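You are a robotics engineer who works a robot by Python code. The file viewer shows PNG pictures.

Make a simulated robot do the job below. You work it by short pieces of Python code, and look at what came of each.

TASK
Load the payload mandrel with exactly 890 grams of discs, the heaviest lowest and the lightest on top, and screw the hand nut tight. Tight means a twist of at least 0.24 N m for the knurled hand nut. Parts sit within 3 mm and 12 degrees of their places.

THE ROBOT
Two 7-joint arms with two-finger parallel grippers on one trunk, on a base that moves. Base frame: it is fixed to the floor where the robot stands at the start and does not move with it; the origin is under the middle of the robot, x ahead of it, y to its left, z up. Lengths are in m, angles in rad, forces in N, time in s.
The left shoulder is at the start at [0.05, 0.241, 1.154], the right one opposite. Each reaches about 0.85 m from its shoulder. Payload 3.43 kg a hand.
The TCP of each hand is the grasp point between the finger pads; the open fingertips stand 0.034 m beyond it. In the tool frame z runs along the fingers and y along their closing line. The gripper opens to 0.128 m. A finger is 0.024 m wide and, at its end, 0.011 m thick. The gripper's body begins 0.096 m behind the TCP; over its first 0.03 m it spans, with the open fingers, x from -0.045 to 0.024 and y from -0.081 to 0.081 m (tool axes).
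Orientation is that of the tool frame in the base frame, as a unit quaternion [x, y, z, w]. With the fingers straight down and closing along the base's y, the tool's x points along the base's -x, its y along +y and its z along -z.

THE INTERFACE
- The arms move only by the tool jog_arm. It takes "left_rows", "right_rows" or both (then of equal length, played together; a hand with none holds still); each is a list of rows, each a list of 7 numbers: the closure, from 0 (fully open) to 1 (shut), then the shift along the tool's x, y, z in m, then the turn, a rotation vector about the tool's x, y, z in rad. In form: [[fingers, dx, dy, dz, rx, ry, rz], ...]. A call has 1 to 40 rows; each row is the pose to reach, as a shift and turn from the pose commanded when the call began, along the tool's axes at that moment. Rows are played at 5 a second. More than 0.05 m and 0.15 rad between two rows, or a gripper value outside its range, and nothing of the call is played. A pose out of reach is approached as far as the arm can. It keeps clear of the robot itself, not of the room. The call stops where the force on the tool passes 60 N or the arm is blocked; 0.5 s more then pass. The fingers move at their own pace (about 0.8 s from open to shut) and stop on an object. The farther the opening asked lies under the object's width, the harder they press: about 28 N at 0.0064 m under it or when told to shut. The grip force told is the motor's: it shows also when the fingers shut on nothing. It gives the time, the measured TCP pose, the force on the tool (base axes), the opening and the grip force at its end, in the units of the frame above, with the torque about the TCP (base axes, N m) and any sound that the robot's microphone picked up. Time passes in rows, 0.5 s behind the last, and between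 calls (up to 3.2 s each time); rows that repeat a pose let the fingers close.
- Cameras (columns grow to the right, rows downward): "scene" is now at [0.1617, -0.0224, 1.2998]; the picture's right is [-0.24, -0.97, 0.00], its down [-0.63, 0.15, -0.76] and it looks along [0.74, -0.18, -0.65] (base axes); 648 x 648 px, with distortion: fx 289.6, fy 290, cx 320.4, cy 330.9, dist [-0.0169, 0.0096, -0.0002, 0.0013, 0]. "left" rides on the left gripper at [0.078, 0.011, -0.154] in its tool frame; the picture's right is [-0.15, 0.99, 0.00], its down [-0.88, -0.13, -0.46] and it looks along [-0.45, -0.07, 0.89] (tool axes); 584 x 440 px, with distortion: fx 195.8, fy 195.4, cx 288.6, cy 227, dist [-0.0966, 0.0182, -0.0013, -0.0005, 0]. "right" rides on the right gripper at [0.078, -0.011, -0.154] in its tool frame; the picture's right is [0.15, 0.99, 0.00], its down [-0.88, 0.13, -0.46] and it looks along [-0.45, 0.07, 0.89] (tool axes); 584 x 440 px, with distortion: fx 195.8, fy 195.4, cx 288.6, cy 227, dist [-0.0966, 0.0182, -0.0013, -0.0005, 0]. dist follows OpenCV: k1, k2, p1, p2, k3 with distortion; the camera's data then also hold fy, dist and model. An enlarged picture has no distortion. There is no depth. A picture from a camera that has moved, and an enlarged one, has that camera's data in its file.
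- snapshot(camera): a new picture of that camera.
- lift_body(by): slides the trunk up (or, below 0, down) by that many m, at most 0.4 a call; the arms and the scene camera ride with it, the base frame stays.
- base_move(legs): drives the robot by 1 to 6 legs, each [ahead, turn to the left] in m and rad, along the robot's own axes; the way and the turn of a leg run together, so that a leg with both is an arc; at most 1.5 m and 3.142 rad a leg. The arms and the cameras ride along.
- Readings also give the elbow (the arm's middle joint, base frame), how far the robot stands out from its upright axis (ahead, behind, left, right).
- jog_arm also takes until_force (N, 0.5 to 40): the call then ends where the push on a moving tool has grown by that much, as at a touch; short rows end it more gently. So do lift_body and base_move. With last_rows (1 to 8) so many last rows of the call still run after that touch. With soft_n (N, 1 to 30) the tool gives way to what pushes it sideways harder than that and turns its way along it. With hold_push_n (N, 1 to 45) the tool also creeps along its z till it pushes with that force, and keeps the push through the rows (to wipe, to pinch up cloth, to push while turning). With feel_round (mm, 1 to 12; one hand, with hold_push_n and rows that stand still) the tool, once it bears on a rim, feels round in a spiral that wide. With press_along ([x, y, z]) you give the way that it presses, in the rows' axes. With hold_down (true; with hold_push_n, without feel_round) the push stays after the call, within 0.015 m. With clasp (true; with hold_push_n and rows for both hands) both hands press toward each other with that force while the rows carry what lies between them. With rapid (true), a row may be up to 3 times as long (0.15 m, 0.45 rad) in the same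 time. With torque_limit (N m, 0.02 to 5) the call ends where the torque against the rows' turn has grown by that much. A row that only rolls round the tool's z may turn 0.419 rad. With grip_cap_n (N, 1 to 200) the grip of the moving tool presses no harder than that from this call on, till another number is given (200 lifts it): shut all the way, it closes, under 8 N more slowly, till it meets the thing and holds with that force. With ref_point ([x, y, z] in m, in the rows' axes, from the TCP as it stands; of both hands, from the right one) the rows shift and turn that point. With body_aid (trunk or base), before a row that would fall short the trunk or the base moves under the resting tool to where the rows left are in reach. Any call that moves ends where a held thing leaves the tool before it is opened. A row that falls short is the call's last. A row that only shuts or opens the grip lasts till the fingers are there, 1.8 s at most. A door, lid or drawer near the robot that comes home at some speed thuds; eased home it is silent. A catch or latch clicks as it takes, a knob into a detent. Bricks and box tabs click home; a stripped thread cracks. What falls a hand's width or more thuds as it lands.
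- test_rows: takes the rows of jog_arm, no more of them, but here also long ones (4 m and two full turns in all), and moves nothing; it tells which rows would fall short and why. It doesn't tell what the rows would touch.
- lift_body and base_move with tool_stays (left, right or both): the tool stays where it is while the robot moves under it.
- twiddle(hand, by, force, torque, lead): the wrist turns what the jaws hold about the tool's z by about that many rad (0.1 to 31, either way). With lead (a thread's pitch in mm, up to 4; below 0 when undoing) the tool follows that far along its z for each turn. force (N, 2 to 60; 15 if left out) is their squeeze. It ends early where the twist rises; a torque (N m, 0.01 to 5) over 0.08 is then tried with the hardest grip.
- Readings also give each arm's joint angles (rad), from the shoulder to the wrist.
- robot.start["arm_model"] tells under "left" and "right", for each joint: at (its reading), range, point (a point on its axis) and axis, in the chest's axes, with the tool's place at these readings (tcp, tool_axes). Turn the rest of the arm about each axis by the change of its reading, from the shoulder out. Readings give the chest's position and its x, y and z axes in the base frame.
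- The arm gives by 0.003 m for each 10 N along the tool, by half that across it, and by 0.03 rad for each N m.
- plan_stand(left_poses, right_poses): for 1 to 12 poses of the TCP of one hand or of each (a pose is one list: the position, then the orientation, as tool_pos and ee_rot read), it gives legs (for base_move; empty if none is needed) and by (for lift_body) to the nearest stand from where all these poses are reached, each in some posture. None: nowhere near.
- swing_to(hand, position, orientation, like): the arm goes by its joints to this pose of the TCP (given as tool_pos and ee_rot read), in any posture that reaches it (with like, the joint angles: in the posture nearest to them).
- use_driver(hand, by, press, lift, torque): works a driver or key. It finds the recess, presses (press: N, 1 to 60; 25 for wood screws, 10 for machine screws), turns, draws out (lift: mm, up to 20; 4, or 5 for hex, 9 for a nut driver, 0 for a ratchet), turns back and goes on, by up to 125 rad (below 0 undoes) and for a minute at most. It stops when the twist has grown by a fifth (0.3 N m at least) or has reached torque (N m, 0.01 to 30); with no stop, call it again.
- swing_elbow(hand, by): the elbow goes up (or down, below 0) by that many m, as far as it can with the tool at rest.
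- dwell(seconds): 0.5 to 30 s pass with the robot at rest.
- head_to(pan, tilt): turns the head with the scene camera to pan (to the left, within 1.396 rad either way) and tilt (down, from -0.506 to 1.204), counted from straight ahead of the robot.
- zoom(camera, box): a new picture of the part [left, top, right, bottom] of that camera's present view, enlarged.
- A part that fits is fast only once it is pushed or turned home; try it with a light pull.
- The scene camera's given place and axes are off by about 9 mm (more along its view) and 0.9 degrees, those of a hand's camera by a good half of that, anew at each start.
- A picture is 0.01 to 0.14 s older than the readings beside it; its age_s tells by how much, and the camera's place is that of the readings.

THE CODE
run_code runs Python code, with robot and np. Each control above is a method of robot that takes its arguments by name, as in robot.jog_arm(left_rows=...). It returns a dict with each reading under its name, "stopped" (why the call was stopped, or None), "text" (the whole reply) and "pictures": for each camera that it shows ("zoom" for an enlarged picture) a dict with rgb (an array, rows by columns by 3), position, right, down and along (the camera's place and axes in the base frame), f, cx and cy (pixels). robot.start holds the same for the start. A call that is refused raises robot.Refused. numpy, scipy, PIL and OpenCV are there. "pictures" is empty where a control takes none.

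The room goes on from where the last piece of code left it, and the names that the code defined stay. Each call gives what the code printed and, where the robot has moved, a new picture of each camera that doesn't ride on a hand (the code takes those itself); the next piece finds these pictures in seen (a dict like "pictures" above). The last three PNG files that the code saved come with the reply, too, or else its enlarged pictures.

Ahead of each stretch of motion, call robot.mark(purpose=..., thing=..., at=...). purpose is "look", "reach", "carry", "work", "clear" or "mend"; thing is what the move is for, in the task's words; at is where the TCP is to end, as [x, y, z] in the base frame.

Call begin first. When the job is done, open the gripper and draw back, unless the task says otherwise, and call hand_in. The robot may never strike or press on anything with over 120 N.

Request:
begin()

```text
The code runs in /workdir/runs/start0.
clock: 0.0
left_tool_pos: [0.3614, 0.0964, 1.2452]
left_ee_rot: [-0.002, 1.0, 0.0, 0.001]
left_contact_force: [0.0, 0.8, 0.6]
left_ft_torque: [-0.01, 0.0, -0.01]
left_gripper_width: 0.128
left_grip_force: 0.1
left_joint angles: [2.26, 0.415, -1.396, 1.501, -0.913, 2.011, -1.843]
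left_elbow: [0.274, 0.3499, 1.3428]
right_tool_pos: [0.3747, -0.2309, 1.1781]
right_ee_rot: [0.001, 1.0, 0.0, 0.001]
right_contact_force: [0.2, 0.8, -0.4]
right_ft_torque: [0.0, 0.03, 0.02]
right_gripper_width: 0.1283
right_grip_force: 0.1
right_joint angles: [-0.407, 2.419, 0.908, 1.773, 2.382, -1.663, 0.798]
right_elbow: [0.1573, -0.4333, 1.3716]
trunk travel left (down, up): [-0.325, 0.076]
robot x, y, heading: [0.0013, 0.0009, -0.001]
stands out: [0.423, 0.28, 0.414, 0.508]
chest position: [-0.0, -0.0006, 1.1541]
chest axes: [[1.0, 0.0, 0.0], [0.0, 1.0, 0.0], [0.0, 0.0, 1.0]]
head pan, tilt: [-0.239, 0.707]
at 0 s; pictures: scene
```

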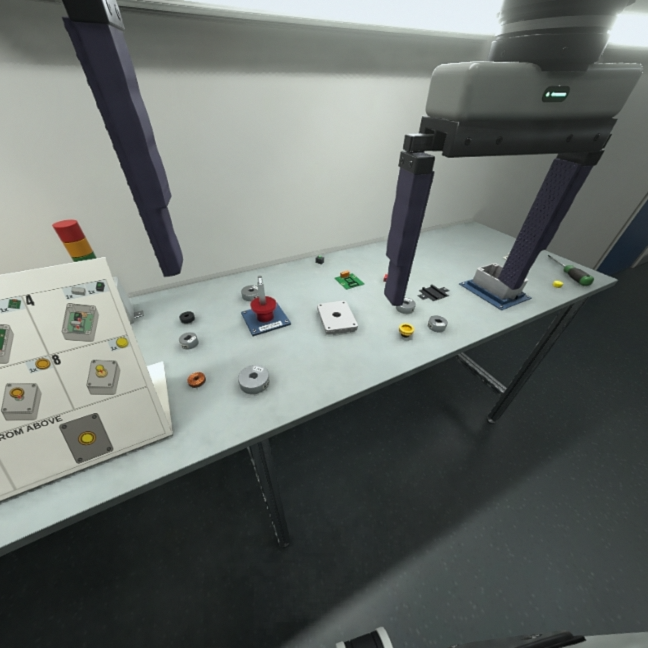

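```python
from PIL import Image
print({k:v for k,v in robot.start.items() if k not in('pictures','text')})
def save(p,name): Image.fromarray(np.asarray(p['rgb']).astype('uint8')).save(name)
z=robot.zoom(camera='scene',box=[160,250,320,410]); save(z['pictures']['zoom'],'a.png')
print({k:v for k,v in z['pictures']['zoom'].items() if k!='rgb'})
z2=robot.zoom(camera='scene',box=[300,230,460,390]); save(z2['pictures']['zoom'],'b.png')
z3=robot.zoom(camera='scene',box=[0,230,260,490]); save(z3['pictures']['zoom'],'c.png')
```

```text
{'stopped': None, 'clock': 0.0, 'left_tool_pos': [0.3614, 0.0964, 1.2452], 'left_ee_rot': [-0.002, 1.0, 0.0, 0.001], 'left_contact_force': [0.0, 0.8, 0.6], 'left_ft_torque': [-0.01, 0.0, -0.01], 'left_gripper_width': 0.128, 'left_grip_force': 0.1, 'left_joint angles': [2.26, 0.415, -1.396, 1.501, -0.913, 2.011, -1.843], 'left_elbow': [0.274, 0.3499, 1.3428], 'right_tool_pos': [0.3747, -0.2309, 1.1781], 'right_ee_rot': [0.001, 1.0, 0.0, 0.001], 'right_contact_force': [0.2, 0.8, -0.4], 'right_ft_torque': [0.0, 0.03, 0.02], 'right_gripper_width': 0.1283, 'right_grip_force': 0.1, 'right_joint angles': [-0.407, 2.419, 0.908, 1.773, 2.382, -1.663, 0.798], 'right_elbow': [0.1573, -0.4333, 1.3716], 'trunk travel left (down, up)': [-0.325, 0.076], 'robot x, y, heading': [0.0013, 0.0009, -0.001], 'stands out': [0.423, 0.28, 0.414, 0.508], 'chest position': [-0.0, -0.0006, 1.1541], 'chest axes': [[1.0, 0.0, 0.0], [0.0, 1.0, 0.0], [0.0, 0.0, 1.0]], 'head pan, tilt': [-0.239, 0.707], 'arm_model': {'left': {'at': [2.25968, 0.41591, -1.39626, 1.50116, -0.91281, 2.00992, -1.84394], 'range': [[-1.15192, 2.96706], [-0.40143, 2.56563], [-2.56563, 2.56563], [0.03491, 2.51327], [-2.86234, 2.86234], [-2.00713, 2.00713], [-3.00197, 3.00197]], 'point': [[0.05, 0.1768, 0.0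], [0.05, 0.2412, 0.0], [0.1157, 0.2787, 0.0541], [0.2729, 0.3484, 0.188], [0.3102, 0.2741, 0.24], [0.3603, 0.0965, 0.327], [0.3603, 0.0964, 0.272]], 'axis': [[0.0, -1.0, 0.0], [-0.6356, 0.0, 0.772], [-0.7062, -0.404, -0.5814], [0.6801, -0.1588, -0.7157], [-0.2454, 0.8706, -0.4264], [0.9625, 0.2713, 0.0], [-0.0004, 0.0013, 1.0]], 'slides': [False, False, False, False, False, False, False], 'tcp': [0.3604, 0.0962, 0.091], 'tool_axes': [[-1.0, -0.0017, -0.0004], [-0.0017, 1.0, -0.0013], [0.0004, -0.0013, -1.0]]}, 'right': {'at': [-0.40596, 2.4192, 0.90792, 1.77273, 2.38237, -1.66295, 0.79814], 'range': [[-1.15192, 2.96706], [-0.40143, 2.56563], [-2.56563, 2.56563], [0.03491, 2.51327], [-2.86234, 2.86234], [-2.00713, 2.00713], [-3.00197, 3.00197]], 'point': [[0.05, -0.1767, 0.0], [0.05, -0.2411, 0.0], [0.0776, -0.3026, 0.0641], [0.1573, -0.4343, 0.2184], [0.233, -0.3765, 0.2417], [0.375, -0.2313, 0.2607], [0.3751, -0.2313, 0.2057]], 'axis': [[0.0, -1.0, 0.0], [-0.9187, 0.0, 0.3949], [0.2963, -0.6611, 0.6893], [-0.5635, 0.4617, 0.6851], [0.6961, 0.7119, 0.0928], [0.7149, -0.6992, 0.0005], [0.0009, 0.0002, -1.0]], 'slides': [False, False, False, False, False, False, False], 'tcp': [0.3752, -0.2313, 0.0247], 'tool_axes': [[-1.0, 0.0016, -0.0009], [0.0016, 1.0, 0.0002], [0.0009, 0.0002, -1.0]]}}}
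{'position': array([ 0.1617, -0.0224,  1.2998]), 'right': array([-0.2371, -0.9715,  0.    ]), 'down': array([-0.6305,  0.1539, -0.7608]), 'along': array([ 0.7391, -0.1804, -0.649 ]), 'f': 1164.2, 'cx': 649.6, 'cy': 327.4, 'age_s': 0.046}
at 0 s; pictures: a.png, b.png, c.png
```

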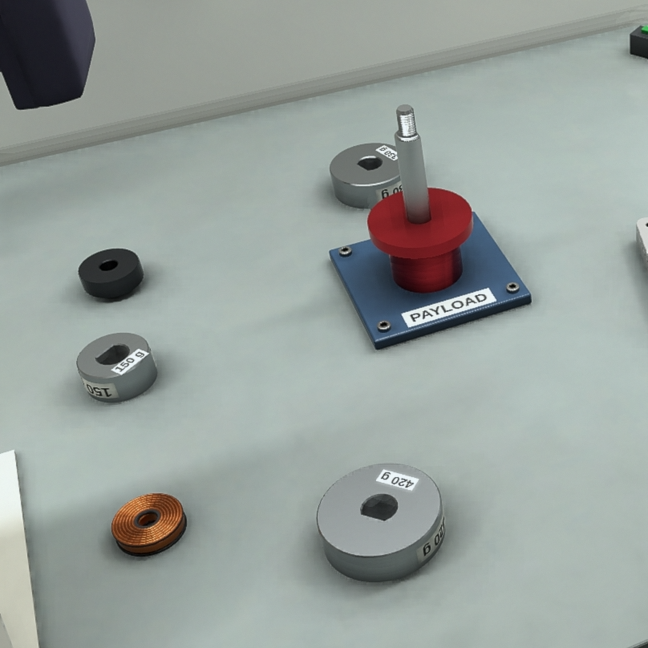

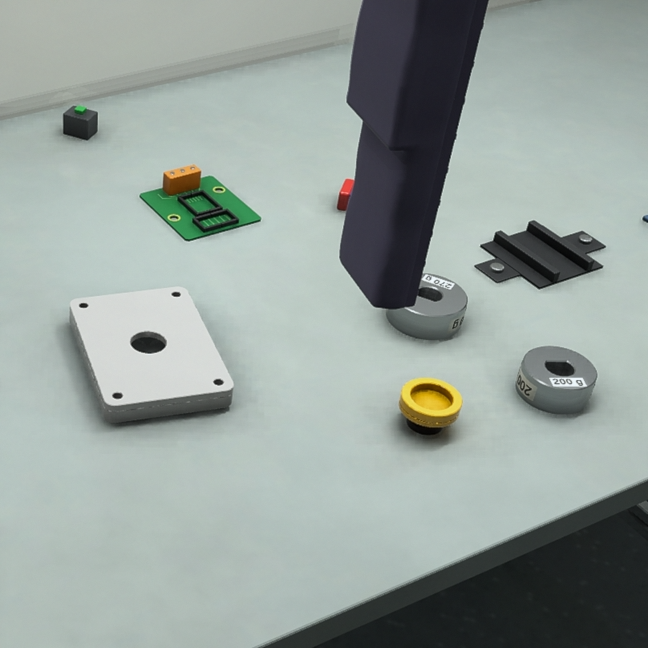

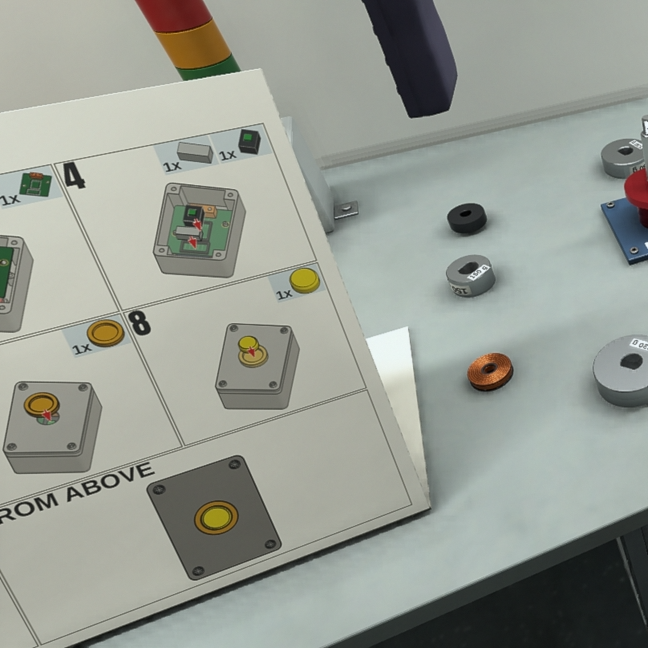

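```python
Z={}
def zm(cam,box,name):
    z=robot.zoom(camera=cam,box=box)['pictures']['zoom']; save(z,name); Z[name]=z; return z
zm('scene',[230,265,296,331],'a.png')
zm('scene',[385,285,451,351],'b.png')
zm('scene',[225,350,285,410],'c.png')
```

```text
at 0 s; pictures: a.png, b.png, c.png
```

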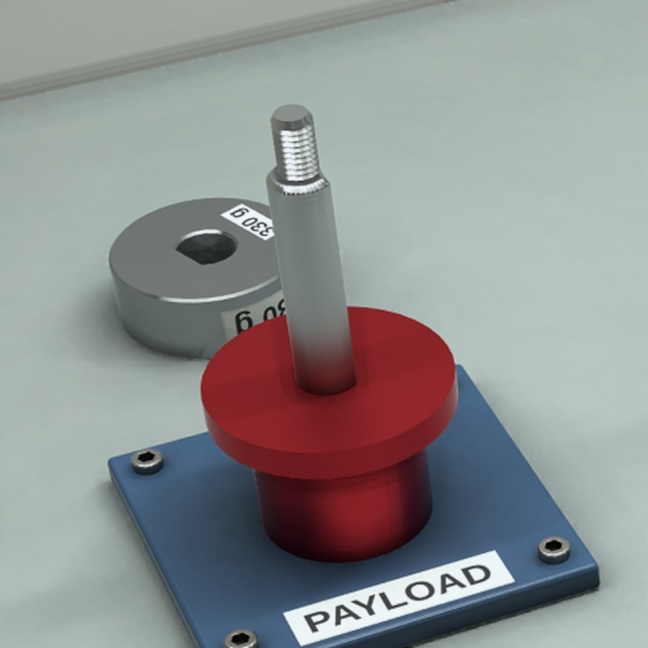

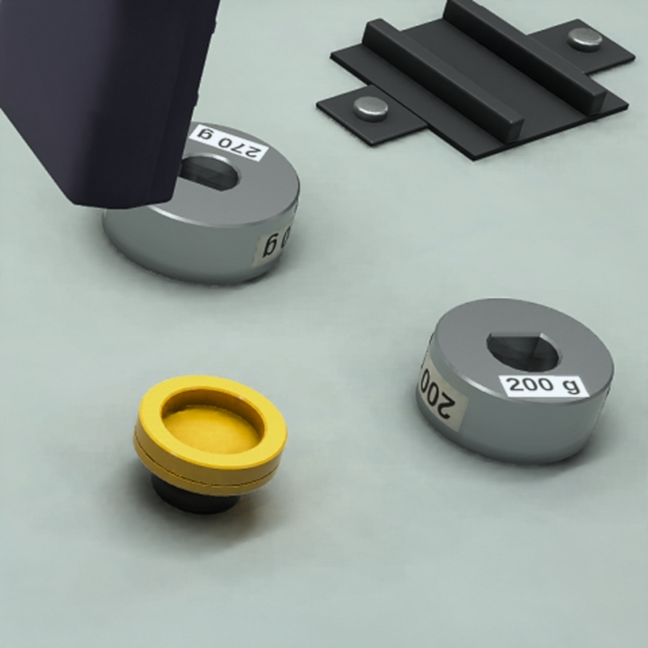

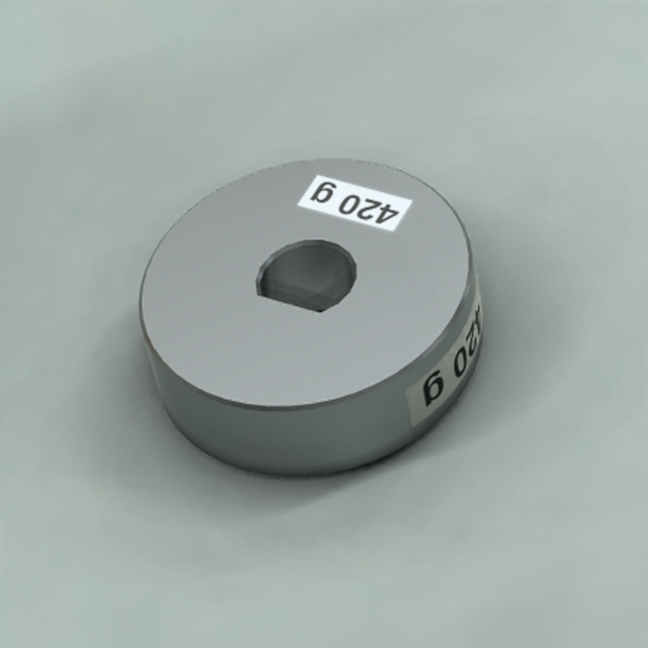

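```python
L0=robot.snapshot(camera='left')['pictures']['left']; R0=robot.snapshot(camera='right')['pictures']['right']
S0=robot.start['pictures']['scene']
for p in (L0,R0,S0): print({k:v for k,v in p.items() if k!='rgb'})
Image.fromarray(L0['rgb']).resize((1168,880),Image.LANCZOS).save('a.png')
Image.fromarray(R0['rgb']).resize((1168,880),Image.LANCZOS).save('b.png')
```

```text
{'position': array([0.2827, 0.108 , 1.3988]), 'right': array([ 1.435e-01,  9.897e-01, -4.000e-04]), 'down': array([ 0.8806, -0.1275,  0.4563]), 'along': array([ 0.4515, -0.0659, -0.8898]), 'f': 195.8, 'cx': 288.6, 'cy': 227.0, 'fy': 195.4, 'dist': array([-0.0966,  0.0182, -0.0013, -0.0005,  0.    ]), 'model': 'radial', 'age_s': 0.032}
{'position': array([ 0.2982, -0.2432,  1.3325]), 'right': array([-1.446e-01,  9.895e-01,  9.000e-04]), 'down': array([0.8807, 0.1283, 0.4559]), 'along': array([ 0.451 ,  0.0668, -0.89  ]), 'f': 195.8, 'cx': 288.6, 'cy': 227.0, 'fy': 195.4, 'dist': array([-0.0966,  0.0182, -0.0013, -0.0005,  0.    ]), 'model': 'radial', 'age_s': 0.037}
{'position': array([ 0.1617, -0.0224,  1.2998]), 'right': array([-0.2371, -0.9715,  0.    ]), 'down': array([-0.6305,  0.1539, -0.7608]), 'along': array([ 0.7391, -0.1804, -0.649 ]), 'f': 289.6, 'cx': 320.4, 'cy': 330.9, 'fy': 290.0, 'dist': array([-0.0169,  0.0096, -0.0002,  0.0013,  0.    ]), 'model': 'radial', 'age_s': 0.046}
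at 0 s; pictures: a.png, b.png
```

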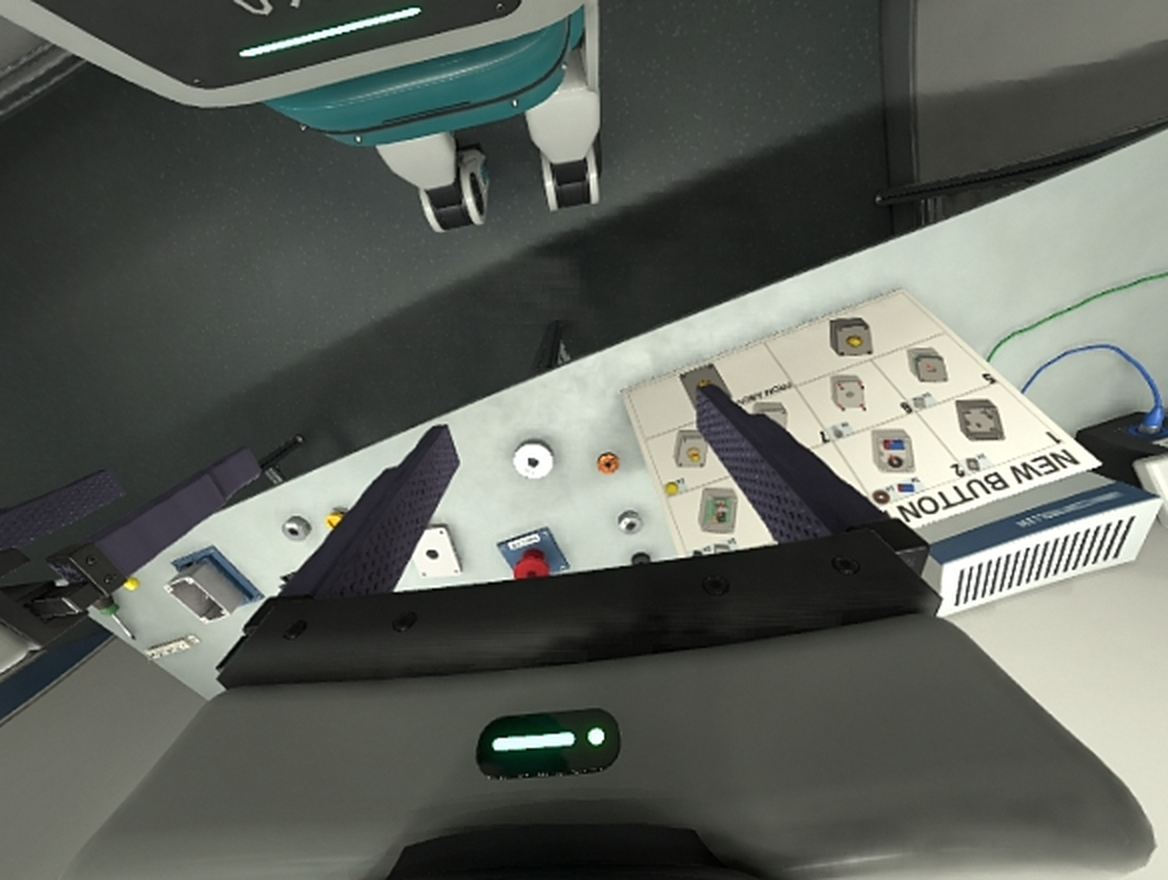

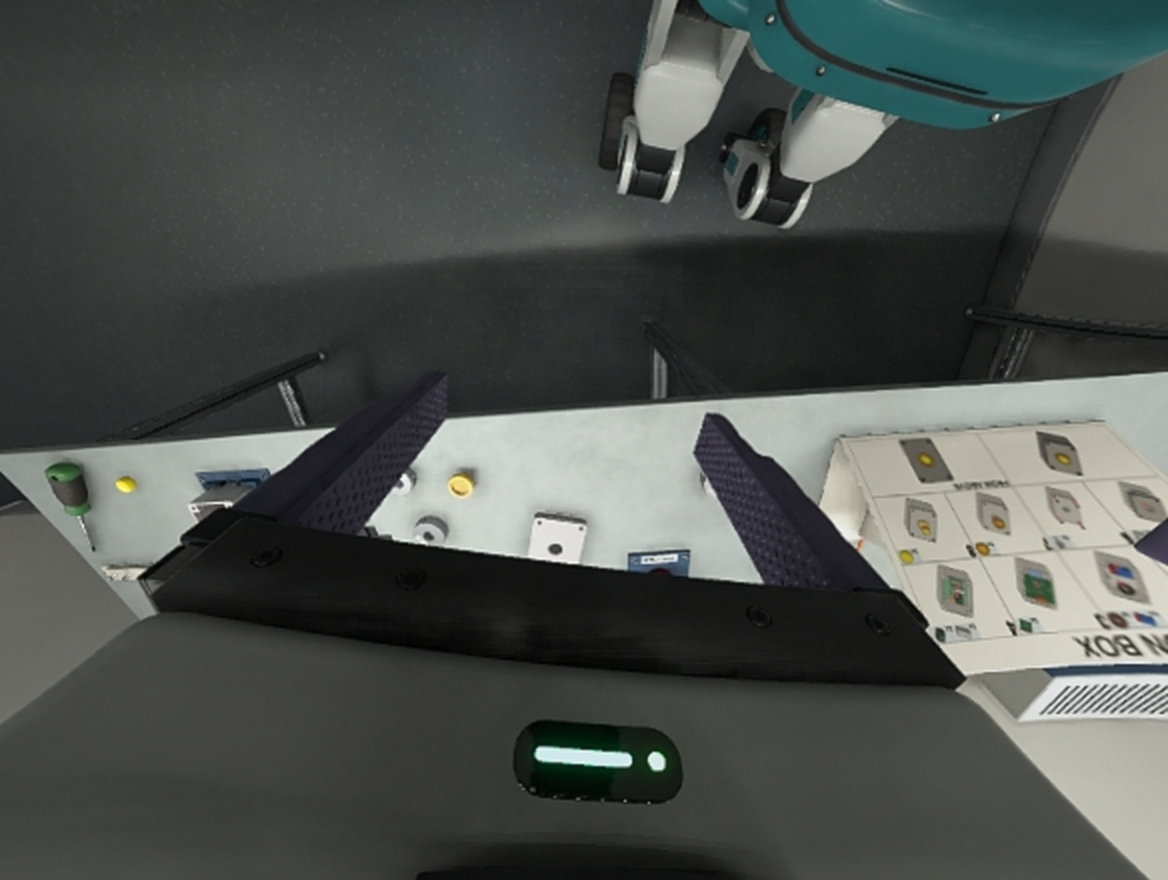

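```python
Z['s_mandrel']=Z['a.png']; Z['s_270']=Z['b.png']; Z['s_420']=Z['c.png']
Z['s_nut']=zm('scene',[160,297,220,357],'a.png')
Z['l0']=zm('left',[235,210,335,310],'b.png')
Z['r0']=zm('right',[180,210,360,310],'c.png')
for k in ('s_nut','l0','r0'): print(Z[k]['rgb'].shape,{a:v for a,v in Z[k].items() if a!='rgb'})
```

```text
(648, 648, 3) {'position': array([ 0.1617, -0.0224,  1.2998]), 'right': array([-0.2371, -0.9715,  0.    ]), 'down': array([-0.6305,  0.1539, -0.7608]), 'along': array([ 0.7391, -0.1804, -0.649 ]), 'f': 3085.4, 'cx': 1720.9, 'cy': 365.4, 'age_s': 0.046}
(443, 584, 3) {'position': array([0.2827, 0.108 , 1.3988]), 'right': array([ 1.435e-01,  9.897e-01, -4.000e-04]), 'down': array([ 0.8806, -0.1275,  0.4563]), 'along': array([ 0.4515, -0.0659, -0.8898]), 'f': 845.1, 'cx': 307.8, 'cy': 73.9, 'age_s': 0.032}
(443, 584, 3) {'position': array([ 0.2982, -0.2432,  1.3325]), 'right': array([-1.446e-01,  9.895e-01,  9.000e-04]), 'down': array([0.8807, 0.1283, 0.4559]), 'along': array([ 0.451 ,  0.0668, -0.89  ]), 'f': 609.3, 'cx': 354.3, 'cy': 112.4, 'age_s': 0.037}
at 0 s; pictures: a.png, b.png, c.png
```

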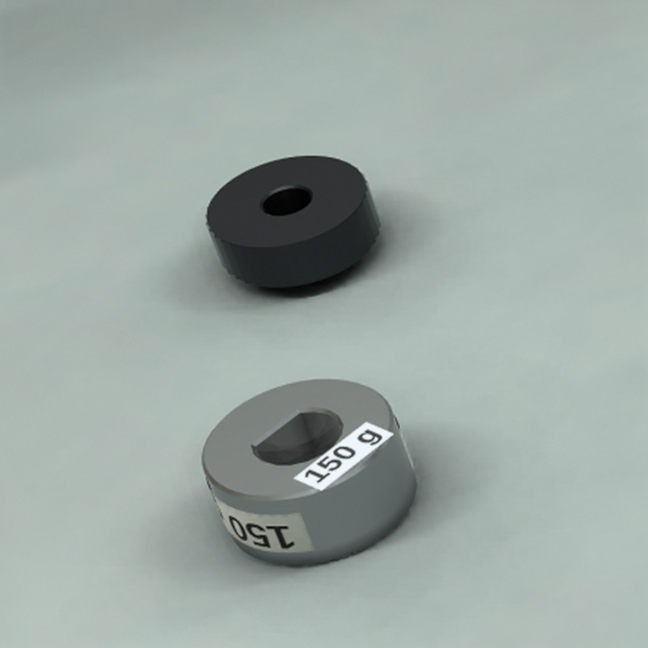

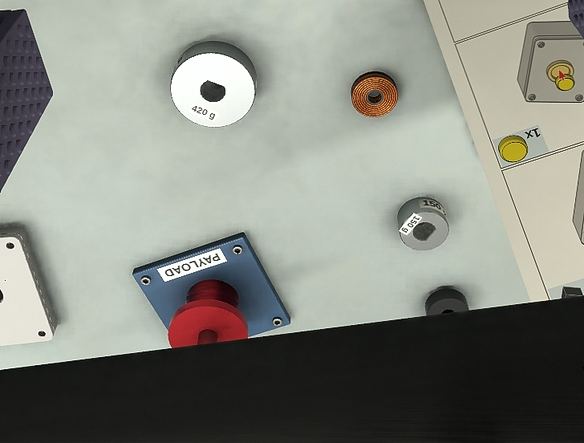

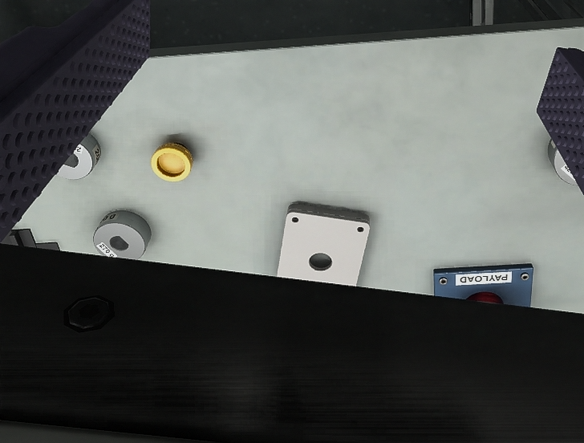

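```python
import cv2
from scipy.spatial.transform import Rotation as Rot
np.set_printoptions(precision=4,suppress=True,linewidth=150)
def ray(p,u,v):
    if 'dist' in p and p['dist'] is not None:
        K=np.array([[p['f'],0,p['cx']],[0,p.get('fy',p['f']),p['cy']],[0,0,1]])
        x,y=cv2.undistortPointsIter(np.array([[[u,v]]],float),K,np.array(p['dist']),None,None,(3,100,1e-9))[0,0]
    else: x,y=(u-p['cx'])/p['f'],(v-p['cy'])/p['f']
    d=x*np.array(p['right'])+y*np.array(p['down'])+np.array(p['along'])
    return np.array(p['position']),d/np.linalg.norm(d)
def onz(p,u,v,z):
    o,d=ray(p,u,v); return o+d*(z-o[2])/d[2]
def proj(p,X):
    X=np.atleast_2d(X)-np.array(p['position'])
    c=np.stack([X@p['right'],X@p['down'],X@p['along']],1)
    if 'dist' in p and p['dist'] is not None:
        K=np.array([[p['f'],0,p['cx']],[0,p.get('fy',p['f']),p['cy']],[0,0,1]])
        return cv2.projectPoints(c,np.zeros(3),np.zeros(3),K,np.array(p['dist']))[0][:,0]
    return np.stack([p['f']*c[:,0]/c[:,2]+p['cx'],p['f']*c[:,1]/c[:,2]+p['cy']],1)
def tri(*obs):
    A=np.zeros((3,3));b=np.zeros(3);rs=[]
    for p,u,v in obs:
        o,d=ray(p,u,v);M=np.eye(3)-np.outer(d,d);A+=M;b+=M@o;rs.append((o,M))
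    X=np.linalg.solve(A,b)
    return X,[round(float(np.linalg.norm(M@(X-o))),4) for o,M in rs]
Z['sA']=robot.zoom(camera='scene',box=[160,250,320,410])['pictures']['zoom']
Z['sB']=robot.zoom(camera='scene',box=[300,230,460,390])['pictures']['zoom']
sA,sB,l0,r0=Z['sA'],Z['sB'],Z['l0'],Z['r0']
print('420',tri((Z['s_420'],306,277),(l0,213,91)))
print('150',tri((Z['s_nut'],297,437),(l0,424,231)))
print('coil',tri((sA,147,519),(l0,374,96)))
print('screw FL',tri((sA,384,325),(l0,238,249),(r0,524,276)))
print('screw FR',tri((sA,512,287),(l0,146,280),(r0,443,281)))
print('screw BL',tri((sA,345,250),(l0,277,322)))
print('lid hole',tri((sB,148,342),(r0,320,261)))
print('270',tri((Z['s_270'],203,172),(r0,119,243)))
print('yellow',tri((Z['s_270'],212,420),(r0,171,163)))
```

```text
420 (array([0.5389, 0.0099, 0.8914]), [0.0066, 0.0066])
150 (array([0.6786, 0.1411, 0.891 ]), [0.0053, 0.0053])
coil (array([0.5641, 0.1168, 0.8826]), [0.0054, 0.0054])
screw FL (array([ 0.7034, -0.0042,  0.8571]), [0.0098, 0.0064, 0.0053])
screw FR (array([ 0.724 , -0.084 ,  0.8557]), [0.011, 0.0076, 0.0059])
screw BL (array([0.7594, 0.0178, 0.8811]), [0.0065, 0.0065])
lid hole (array([ 0.7378, -0.2119,  0.8339]), [0.0073, 0.0073])
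270 (array([ 0.7539, -0.4231,  0.8251]), [0.0099, 0.0099])
yellow (array([ 0.6373, -0.3658,  0.8379]), [0.0102, 0.0102])
at 0 s; pictures: 013_zoom.png, 014_zoom.png
```

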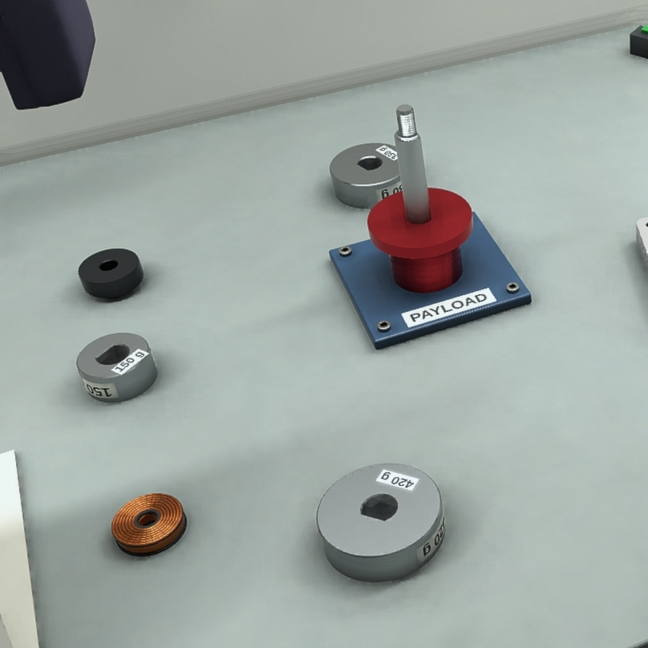

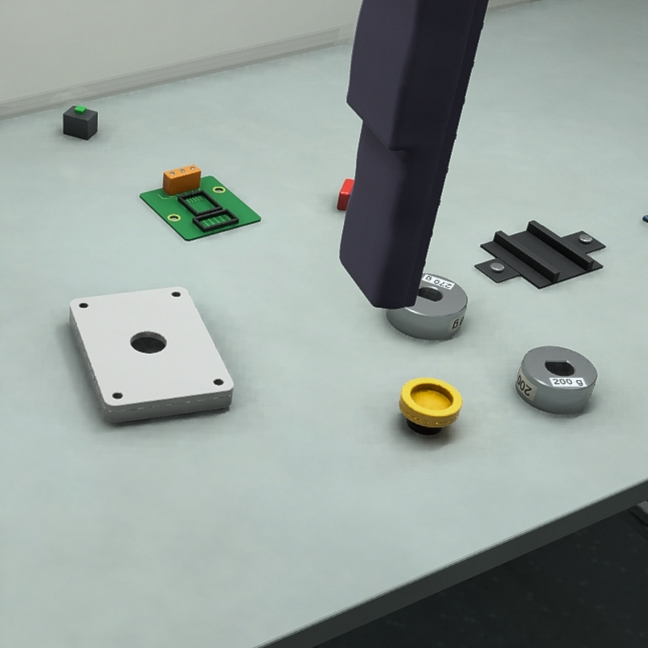

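```python
for uv in [(0,543),(260,430),(617,279)]: print('edge',onz(S0,*uv,0.85))
print('leg foot',onz(S0,283,545,0),onz(R0,650/2,322/2,0),onz(L0,560/2,322/2,0))
print('wheels',onz(R0,650/2,203/2,0.03),onz(R0,790/2,228/2,0.03),onz(L0,450/2,232/2,0.03),onz(L0,575/2,210/2,0.03))
print('base front', onz(R0,980/2,128/2,0.3),onz(L0,380/2,146/2,0.3))
zt=0.85
print('420',onz(Z['s_420'],306,277,zt+.02))
print('270',onz(Z['s_270'],203,172,zt+.02))
print('200',onz(Z['s_270'],523,350,zt+.02))
print('nut',onz(Z['s_nut'],287,201,zt+.02))
print('150',onz(Z['s_nut'],297,437,zt+.02))
print('mandrel flange',onz(Z['s_mandrel'],327,378,zt+.05))
print('board corner',onz(S0,172,434,zt),onz(S0,163,363,zt))
for a in [(130,258),(105,258),(0,275)]: print(ray(S0,*a))
print('board top corner',tri((S0,106,258),(R0,962/2,682/2)))
```

```text
edge [0.3629 0.3549 0.85  ]
edge [0.4448 0.0151 0.85  ]
edge [ 0.6961 -1.0809  0.85  ]
leg foot [0.484 0.043 0.   ] [0.4541 0.0237 0.    ] [0.4764 0.0193 0.    ]
wheels [ 0.1169 -0.0546  0.03  ] [0.106  0.3802 0.03  ] [ 0.1446 -0.2757  0.03  ] [0.1454 0.1207 0.03  ]
base front [-0.1354  0.6229  0.3   ] [-0.0417 -0.3188  0.3   ]
420 [0.5522 0.0164 0.87  ]
270 [ 0.7088 -0.3831  0.87  ]
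200 [ 0.621  -0.4245  0.87  ]
nut [0.7853 0.1633 0.87  ]
150 [0.6993 0.1526 0.87  ]
mandrel flange [ 0.7478 -0.0244  0.9   ]
board corner [0.4721 0.1613 0.85  ] [0.6512 0.2033 0.85  ]
(array([ 0.1617, -0.0224,  1.2998]), array([ 0.8611,  0.3465, -0.3721]))
(array([ 0.1617, -0.0224,  1.2998]), array([ 0.844 ,  0.3999, -0.3575]))
(array([ 0.1617, -0.0224,  1.2998]), array([ 0.7449,  0.579 , -0.3315]))
board top corner (array([0.5945, 0.1823, 1.1243]), [0.0076, 0.0076])
at 0 s; pictures: none, as the robot has not moved
```

```python
print(tri((R0,650/2,203/2),(L0,455/2,232/2)),tri((R0,775/2,226/2),(L0,572/2,210/2)))
print(tri((R0,650/2,140/2),(L0,445/2,180/2)))
def Rdown(yaw):  # fingers down, yaw 0: tool x = -base x
    return Rot.from_euler('z',yaw)*Rot.from_quat([0,1,0,0])
def pose(p,yaw): return list(map(float,p))+list(map(float,Rdown(yaw).as_quat()))
P=[pose([.552,.016,.885],.23),pose([.709,-.383,.885],.23),pose([.621,-.425,.885],.23),pose([.785,.163,.885],.5),pose([.748,-.024,1.03],.23),pose([.748,-.024,.93],.23)]
r=robot.plan_stand(right_poses=P); print(r['text'])
r=robot.plan_stand(right_poses=P[:3]+P[4:]); print(r['text'])
r=robot.plan_stand(right_poses=P[1:3]+P[4:],left_poses=[P[0],P[3],P[4],P[5]]); print(r['text'])
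Image.fromarray(S0['rgb'][500:648,250:648]).resize((1194,444),Image.LANCZOS).save('a.png')
```

```text
(array([ 0.1915, -0.1265,  0.5291]), [0.0052, 0.0052]) (array([0.1889, 0.1097, 0.5343]), [0.0062, 0.0062])
(array([ 0.0838, -0.1389,  0.4707]), [0.0083, 0.0083])
legs: [[0.0, 0.464], [0.1677, 0.0], [0.0, 0.059]]
by: 0.0
legs: [[0.15, 0.0], [0.0, 0.524]]
by: 0.0
legs: None
by: None
at 0 s; pictures: scene, a.png
```

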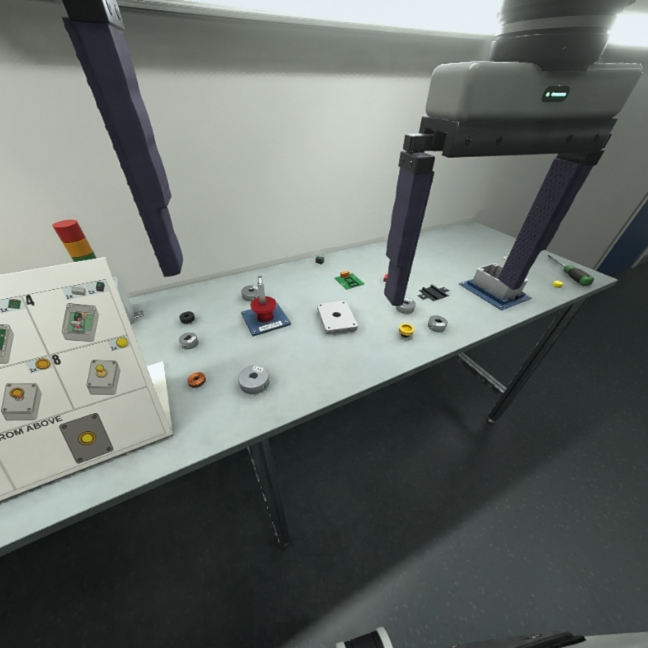

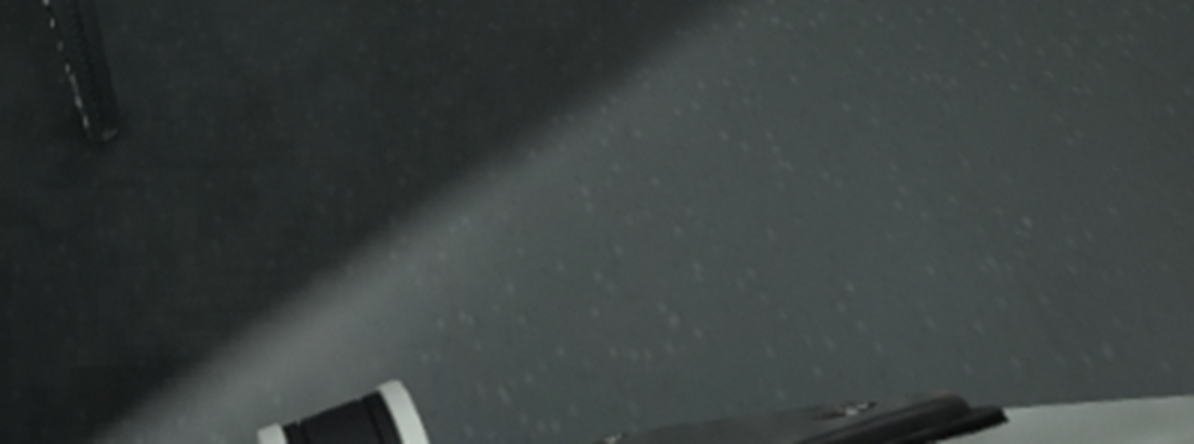

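```python
AM=robot.start['arm_model']
def fk(q,side='right'):
    m=AM[side]; T=np.eye(4); pts=[]
    for i in range(7):
        a=np.array(m['axis'][i]);a=a/np.linalg.norm(a);p=np.array(m['point'][i])
        pts.append(T[:3,:3]@p+T[:3,3])
        R=Rot.from_rotvec(a*(q[i]-m['at'][i])).as_matrix();M=np.eye(4);M[:3,:3]=R;M[:3,3]=p-R@p;T=T@M
    return T[:3,:3]@np.array(m['tcp'])+T[:3,3], T[:3,:3]@np.array(m['tool_axes']).T, pts
from scipy.optimize import least_squares
def ik(p,R,q0,side='right',w=0.02):
    lo,hi=np.array(AM[side]['range']).T
    def f(q):
        pp,RR,_=fk(q,side); return np.r_[(pp-p)*10,Rot.from_matrix(RR@R.T).as_rotvec()*3,w*(q-q0)]
    s=least_squares(f,np.clip(q0,lo+.031,hi-.031),bounds=(lo+.03,hi-.03)); return s.x,np.linalg.norm(s.fun[:6])
def flat_dir(p,c,a,b,z):
    C=onz(p,*c,z);A=onz(p,*a,z);B=onz(p,*b,z);d=B-A;n=np.array([d[1],-d[0]]);n/=np.linalg.norm(n)
    if n@((A+B)/2-C)[:2]<0:n=-n
    return np.degrees(np.arctan2(n[1],n[0]))
print('flat 420',flat_dir(Z['s_420'],(306,277),(257,294),(322,312),.87))
print('flat 200',flat_dir(Z['s_270'],(523,352),(489,337),(543,334),.87))
print('flat 270',flat_dir(Z['s_270'],(205,170),(180,178),(222,191),.87))
for L,h in [(0.17,0.52),(0.18,0.45)]:
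    ch=2*L/h*np.sin(h/2); b=np.array([ch*np.cos(h/2),ch*np.sin(h/2),0]); Rb=Rot.from_euler('z',h)
    print('stand',b,h)
    for nm,p in [('420',[.552,.016,.885]),('270',[.709,-.383,.885]),('200',[.621,-.425,.885]),('nut',[.785,.163,.885]),('mand hi',[.748,-.024,1.04]),('mand lo',[.748,-.024,.93])]:
        pl=Rb.inv().apply(np.array(p)-b)-[0,0,1.154]
        q,e=ik(pl,Rdown(0).as_matrix(),np.array(AM['right']['at']))
        print(nm,pl,q.round(2),round(e,3),fk(q)[2][3].round(2))
```

```text
flat 420 147.6912594362282
flat 200 -8.717668455335062
flat 270 134.95047401774588
stand [0.1624 0.0432 0.    ] 0.52
420 [ 0.3245 -0.2172 -0.269 ] [-0.91  2.33  0.69  2.33  1.66 -1.01  1.29] 0.0 [ 0.24 -0.46  0.12]
270 [ 0.2625 -0.6414 -0.269 ] [-0.98  1.22  1.1   1.6   1.38 -1.67 -0.28] 0.0 [-0.02 -0.54 -0.06]
200 [ 0.1653 -0.6342 -0.269 ] [ 0.33  2.25 -1.25  1.8   2.27 -0.77 -0.63] 0.001 [-0.   -0.49  0.17]
nut [ 0.5998 -0.2054 -0.269 ] [-1.12  2.54  0.82  1.49  2.   -1.02  0.65] 0.732 [ 0.29 -0.41  0.1 ]
mand hi [ 0.4748 -0.3493 -0.114 ] [-0.71  2.28  0.71  1.59  2.09 -1.44  0.46] 0.0 [ 0.2  -0.47  0.15]
mand lo [ 0.4748 -0.3493 -0.224 ] [-0.89  2.26  0.64  1.67  1.97 -1.19  0.52] 0.0 [ 0.22 -0.47  0.12]
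stand [0.174  0.0398 0.    ] 0.45
420 [ 0.33   -0.1859 -0.269 ] [-0.94  2.46  0.74  2.29  1.7  -0.97  1.37] 0.0 [ 0.26 -0.43  0.13]
270 [ 0.2978 -0.6134 -0.269 ] [-0.9   1.3   0.97  1.63  1.41 -1.64 -0.17] 0.0 [ 0.01 -0.54 -0.05]
200 [ 0.2003 -0.613  -0.269 ] [ 0.23  2.24 -1.11  1.84  2.24 -0.77 -0.5 ] 0.001 [ 0.02 -0.5   0.17]
nut [ 0.6038 -0.1549 -0.269 ] [-1.12  2.54  0.87  1.56  1.96 -0.99  0.75] 0.986 [ 0.29 -0.41  0.1 ]
mand hi [ 0.4891 -0.3071 -0.114 ] [-0.76  2.39  0.76  1.57  2.14 -1.41  0.53] 0.0 [ 0.22 -0.44  0.16]
mand lo [ 0.4891 -0.3071 -0.224 ] [-0.94  2.38  0.69  1.65  2.02 -1.16  0.59] 0.0 [ 0.25 -0.45  0.12]
at 0 s; pictures: none, as the robot has not moved
```

```python
def rows_from(p0,R0_,poses):
    out=[]
    for g,p,R in poses:
        out.append([float(g)]+list(map(float,R0_.inv().apply(np.array(p)-p0)))+list(map(float,(R0_.inv()*R).as_rotvec())))
    return out
p0=np.array(robot.start['right_tool_pos']);Rs=Rot.from_quat(robot.start['right_ee_rot'])
W={'420':[.552,.016,.885],'270':[.709,-.383,.885],'200':[.621,-.425,.885],'nut':[.785,.163,.885],'m':[.748,-.024,.93]}
def up(p,z): return [p[0],p[1],z]
seq=[W['420'],up(W['420'],1.03),up(W['m'],1.03),W['m'],up(W['m'],1.05),up(W['270'],1.0),W['270'],up(W['270'],1.0),W['200'],up(W['200'],1.0),up(W['m'],1.03),up(W['nut'],1.0),W['nut'],up(W['nut'],1.0),up(W['m'],1.0)]
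for b,h in [((0.162,0.043),0.52),((0.15,0.075),0.523),((0.153,0.127),0.6),((0.17,0.10),0.62),((0.18,0.07),0.7)]:
    Rb=Rot.from_euler('z',h)
    ps=[(0,Rb.inv().apply(np.array(p)-[b[0],b[1],0]),Rdown(0)) for p in seq]
    r=robot.test_rows(right_rows=rows_from(p0,Rs,ps)); print(b,h,r['text'])
```

```text
(0.162, 0.043) 0.52 right hand would fall short: row 12, 13, 14, 15 (row 12: joint 1, 2 at its end (1 is at the shoulder); short by 0.058 m and 0.0 rad; another posture of the arm reaches the last pose; with body_aid the robot looks for a place from which the rows are in reach)
(0.15, 0.075) 0.523 right hand would fall short: row 12, 13, 14 (row 12: joint 1, 2 at its end (1 is at the shoulder); short by 0.033 m and 0.0 rad; another posture of the arm reaches the last pose; with body_aid the robot looks for a place from which the rows are in reach)
(0.153, 0.127) 0.6 every row is in reach
(0.17, 0.1) 0.62 right hand would fall short: row 1, 2 (row 1: joint 4 at its end (1 is at the shoulder); short by 0.02 m and 0.0 rad; another posture of the arm reaches the last pose; with body_aid the robot looks for a place from which the rows are in reach)
(0.18, 0.07) 0.7 right hand would fall short: row 1, 2 (row 1: joint 4 at its end (1 is at the shoulder); short by 0.055 m and 0.0 rad; another posture of the arm reaches the last pose; with body_aid the robot looks for a place from which the rows are in reach)
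at 0 s; pictures: scene
```

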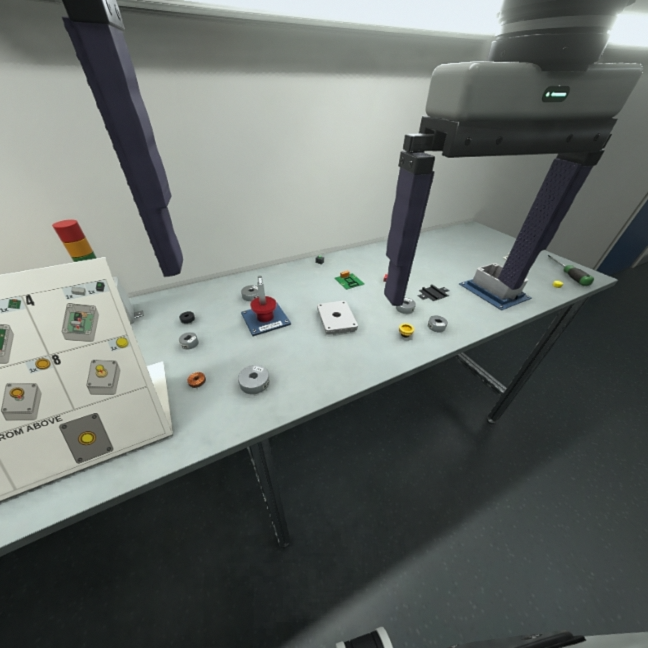

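```python
import time
print('left wall foot',onz(L0,885/2,100/2,0),onz(R0,1000/2,240/2,0))
t=time.time()
def ok(b,h,pts,yaw):
    Rb=Rot.from_euler('z',h)
    ps=[(0,Rb.inv().apply(np.array(p)-[b[0],b[1],0]),Rdown(yaw)) for p in pts]
    return 'every row' in robot.test_rows(right_rows=rows_from(p0,Rs,ps))['text']
for h in (0.5,0.6,0.7):
  for b in [(0.12,0.14),(0.15,0.11),(0.15,0.14),(0.12,0.17),(0.15,0.17),(0.18,0.14),(0.18,0.17)]:
    m1=[ok(b,h,[up(np.array(W['420'])-[d,0,0],1.05),np.array(W['420'])-[d,0,0]],0.8) for d in (0,0.02)]
    m2=[ok(b,h,[up(W['m'],1.03),up(np.array(W['nut'])+[d,d/2,0],1.0),np.array(W['nut'])+[d,d/2,0]],0) for d in (0,0.02)]
    m3=[ok(b,h,[up(W['m'],1.03),up(W['270'],1.0),np.array(W['270'])+[d,-d,0],up(W['200'],1.0),np.array(W['200'])+[d,-d,0]],0) for d in (0.02,)]
    print(h,b,m1,m2,m3)
    if time.time()-t>100:break
print(time.time()-t)
```

```text
left wall foot [-0.0465  1.0813  0.    ] [-0.0087  1.1212  0.    ]
0.5 (0.12, 0.14) [True, True] [False, False] [True]
0.5 (0.15, 0.11) [True, True] [False, False] [False]
0.5 (0.15, 0.14) [True, True] [False, False] [False]
0.5 (0.12, 0.17) [True, True] [False, False] [True]
0.5 (0.15, 0.17) [True, True] [True, False] [True]
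0.5 (0.18, 0.14) [False, False] [True, False] [False]
0.5 (0.18, 0.17) [False, False] [True, True] [False]
0.6 (0.12, 0.14) [True, True] [True, False] [False]
0.6 (0.15, 0.11) [True, False] [True, False] [False]
0.6 (0.15, 0.14) [True, False] [True, True] [False]
0.6 (0.12, 0.17) [True, True] [True, True] [True]
0.6 (0.15, 0.17) [True, False] [True, True] [False]
0.6 (0.18, 0.14) [False, False] [True, True] [False]
0.6 (0.18, 0.17) [False, False] [True, True] [False]
0.7 (0.12, 0.14) [True, False] [True, True] [False]
0.7 (0.15, 0.11) [False, False] [True, True] [False]
0.7 (0.15, 0.14) [False, False] [True, True] [False]
0.7 (0.12, 0.17) [False, False] [True, True] [False]
0.7 (0.15, 0.17) [False, False] [True, True] [False]
0.7 (0.18, 0.14) [False, False] [True, True] [False]
0.7 (0.18, 0.17) [False, False] [True, True] [False]
37.14518332481384
at 0 s; pictures: scene
```

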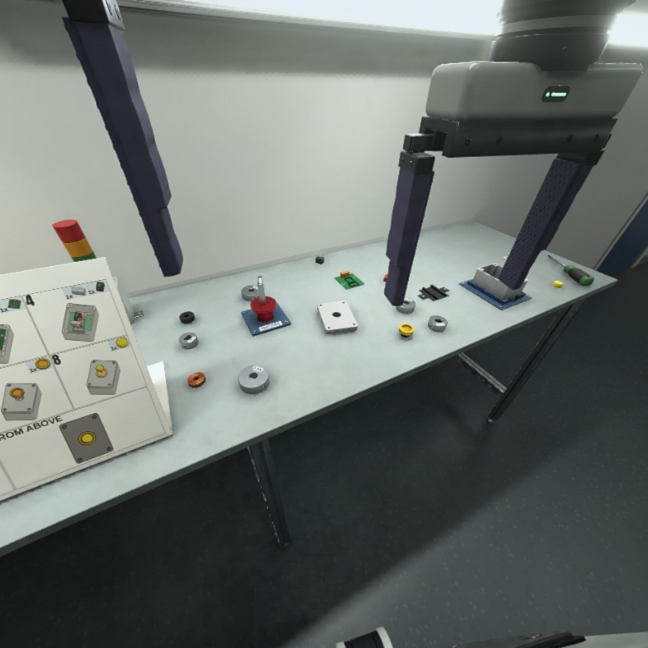

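```python
def tx(b,h,pts):
    Rb=Rot.from_euler('z',h)
    ps=[(0,Rb.inv().apply(np.array(p)-[b[0],b[1],0]),Rdown(y-h)) for p,y in pts]
    return robot.test_rows(right_rows=rows_from(p0,Rs,ps))['text']
for b,h in [((0.15,0.14),0.6),((0.12,0.14),0.6),((0.12,0.17),0.6),((0.125,0.16),0.56)]:
    d=0.02
    print(b,h,tx(b,h,[(p,h) for p in [up(W['m'],1.03),up(W['270'],1.0),np.array(W['270'])+[d,-d,0],up(W['200'],1.0),np.array(W['200'])+[d,-d,0]]]))
    y1,y2=1.5,-0.84; y3,y4=0.9,-1.2; y5,y6=-0.6,-0.2
    s=[(up(W['420'],1.05),y1),(W['420'],y1),(up(W['420'],1.03),y1),(up(W['m'],1.03),y2),(W['m'],y2),(up(W['m'],1.05),y2),(up(W['270'],1.0),y3),(W['270'],y3),(up(W['270'],1.0),y3),(up(W['m'],1.05),y4),(up(W['200'],1.0),y5),(W['200'],y5),(up(W['m'],1.05),y6),(up(W['nut'],1.0),.6),(W['nut'],.6)]
    print('   ',tx(b,h,s))
```

```text
(0.15, 0.14) 0.6 right hand would fall short: row 4 (row 4: joint 1, 6 at its end (1 is at the shoulder); short by 0.021 m and 0.0 rad; another posture of the arm reaches the last pose; with body_aid the robot looks for a place from which the rows are in reach)
    right hand would fall short: row 11 (row 11: joint 1, 6 at its end (1 is at the shoulder); short by 0.27 m and 0.384 rad; another posture of the arm reaches the last pose; with body_aid the robot looks for a place from which the rows are in reach)
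(0.12, 0.14) 0.6 right hand would fall short: row 4 (row 4: joint 1, 6 at its end (1 is at the shoulder); short by 0.009 m and 0.0 rad; another posture of the arm reaches the last pose; with body_aid the robot looks for a place from which the rows are in reach)
    right hand would fall short: row 11 (row 11: joint 1, 6 at its end (1 is at the shoulder); short by 0.212 m and 0.297 rad; another posture of the arm reaches the last pose; with body_aid the robot looks for a place from which the rows are in reach)
(0.12, 0.17) 0.6 every row is in reach
    right hand would fall short: row 11 (row 11: joint 1, 6 at its end (1 is at the shoulder); short by 0.247 m and 0.349 rad; another posture of the arm reaches the last pose; with body_aid the robot looks for a place from which the rows are in reach)
(0.125, 0.16) 0.56 every row is in reach
    right hand would fall short: row 11 (row 11: joint 1, 6 at its end (1 is at the shoulder); short by 0.164 m and 0.227 rad; another posture of the arm reaches the last pose; with body_aid the robot looks for a place from which the rows are in reach)
at 0 s; pictures: scene
```

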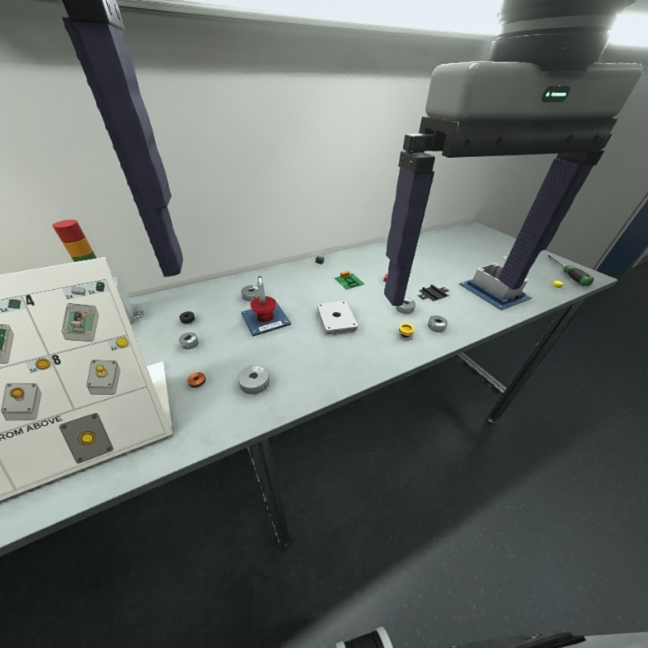

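```python
def arc(L,h): 
    ch=2*L/h*np.sin(h/2); return (ch*np.cos(h/2),ch*np.sin(h/2))
for L,h in [(0.17,0.2),(0.19,0.2),(0.17,0.3),(0.19,0.3),(0.15,0.4),(0.17,0.4),(0.15,0.5)]:
    b=arc(L,h)
    y1,y2=1.5,-0.84; y3,y4=0.9,-1.2; y5,y6=-0.6,-0.2
    s=[(up(W['420'],1.05),y1),(W['420'],y1),(up(W['420'],1.03),y1),(up(W['m'],1.03),y2),(W['m'],y2),(up(W['m'],1.03),y2),(up(W['270'],.97),y3),(W['270'],y3),(up(W['270'],.97),y3),(up(W['m'],1.03),y4),(W['m'],y4),(up(W['m'],1.03),y4),(up(W['200'],.97),y5),(W['200'],y5),(up(W['200'],.97),y5),(up(W['m'],1.03),y6),(W['m'],y6)]
    print(L,h,np.round(b,3),tx(b,h,s))
```

```text
0.17 0.2 [0.169 0.017] right hand would fall short: row 1, 2, 3, 4, 5, 6, 7, 10, 11, 12, 13, 16, 17 (row 1: joint 2 at its end (1 is at the shoulder); short by 0.038 m and 0.244 rad; another posture of the arm reaches the last pose; with body_aid the robot looks for a place from which the rows are in reach)
0.19 0.2 [0.189 0.019] right hand would fall short: row 1, 2, 3, 4, 5, 6, 7, 10, 11, 12, 16, 17 (row 1: joint 1, 2 at its end (1 is at the shoulder); short by 0.036 m and 0.227 rad; another posture of the arm reaches the last pose; with body_aid the robot looks for a place from which the rows are in reach)
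0.17 0.3 [0.167 0.025] right hand would fall short: row 2, 5, 11, 17 (row 2: joint 1, 2 at its end (1 is at the shoulder); short by 0.018 m and 0.0 rad; another posture of the arm reaches the last pose; with body_aid the robot looks for a place from which the rows are in reach)
0.19 0.3 [0.187 0.028] right hand would fall short: row 2 (row 2: joint 1, 2 at its end (1 is at the shoulder); short by 0.016 m and 0.0 rad; another posture of the arm reaches the last pose; with body_aid the robot looks for a place from which the rows are in reach)
0.15 0.4 [0.146 0.03 ] every row is in reach
0.17 0.4 [0.166 0.034] every row is in reach
0.15 0.5 [0.144 0.037] every row is in reach
at 0 s; pictures: scene
```

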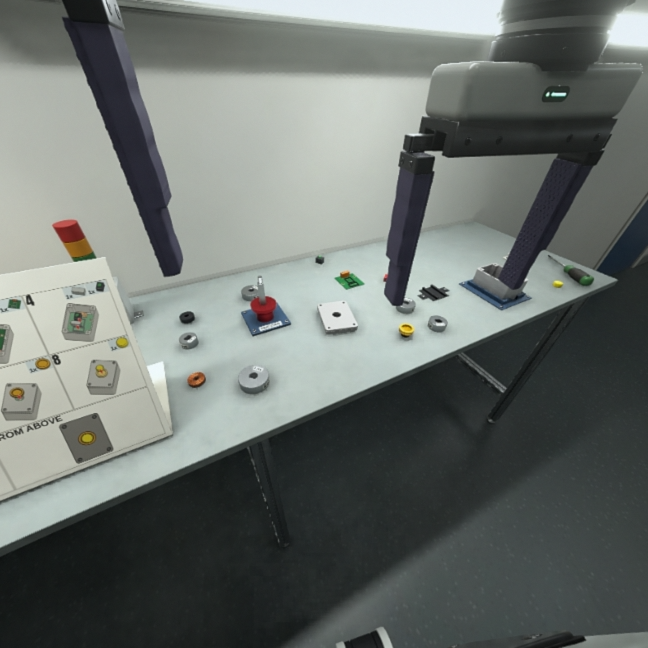

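```python
robot.mark(purpose='reach',thing='420 g disc',at=[0.584,0.014,1.178])
r=robot.base_move(legs=[[0.15,0.5]]); print(r['text'])
last=r
R1=robot.snapshot(camera='right')['pictures']['right']; L1=robot.snapshot(camera='left')['pictures']['left']; S1=robot.snapshot(camera='scene')['pictures']['scene']
Image.fromarray(R1['rgb']).resize((1168,880),Image.LANCZOS).save('a.png')
Image.fromarray(L1['rgb']).resize((1168,880),Image.LANCZOS).save('b.png')
```

```text
clock: 2.1
left_tool_pos: [0.4156, 0.2929, 1.2439]
left_ee_rot: [-0.246, 0.969, 0.0, 0.001]
left_contact_force: [0.4, -0.9, 0.4]
left_ft_torque: [-0.01, -0.01, -0.02]
left_gripper_width: 0.128
left_grip_force: 0.0
left_joint angles: [2.258, 0.415, -1.396, 1.499, -0.915, 2.011, -1.845]
left_elbow: [0.2171, 0.4724, 1.3416]
right_tool_pos: [0.5822, 0.0125, 1.1787]
right_ee_rot: [-0.245, 0.969, 0.001, 0.0]
right_contact_force: [0.2, -0.1, -0.2]
right_ft_torque: [0.01, -0.01, 0.0]
right_gripper_width: 0.1283
right_grip_force: 0.1
right_joint angles: [-0.405, 2.421, 0.908, 1.773, 2.384, -1.663, 0.798]
right_elbow: [0.4882, -0.2739, 1.3731]
trunk travel left (down, up): [-0.325, 0.076]
robot x, y, heading: [0.1446, 0.0372, 0.497]
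stands out: [0.423, 0.28, 0.414, 0.508]
chest position: [0.1432, 0.0363, 1.153]
chest axes: [[0.8793, 0.4763, -0.0003], [-0.4763, 0.8793, -0.0002], [0.0002, 0.0003, 1.0]]
head pan, tilt: [-0.239, 0.707]
at 2 s; pictures: scene, a.png, b.png
```

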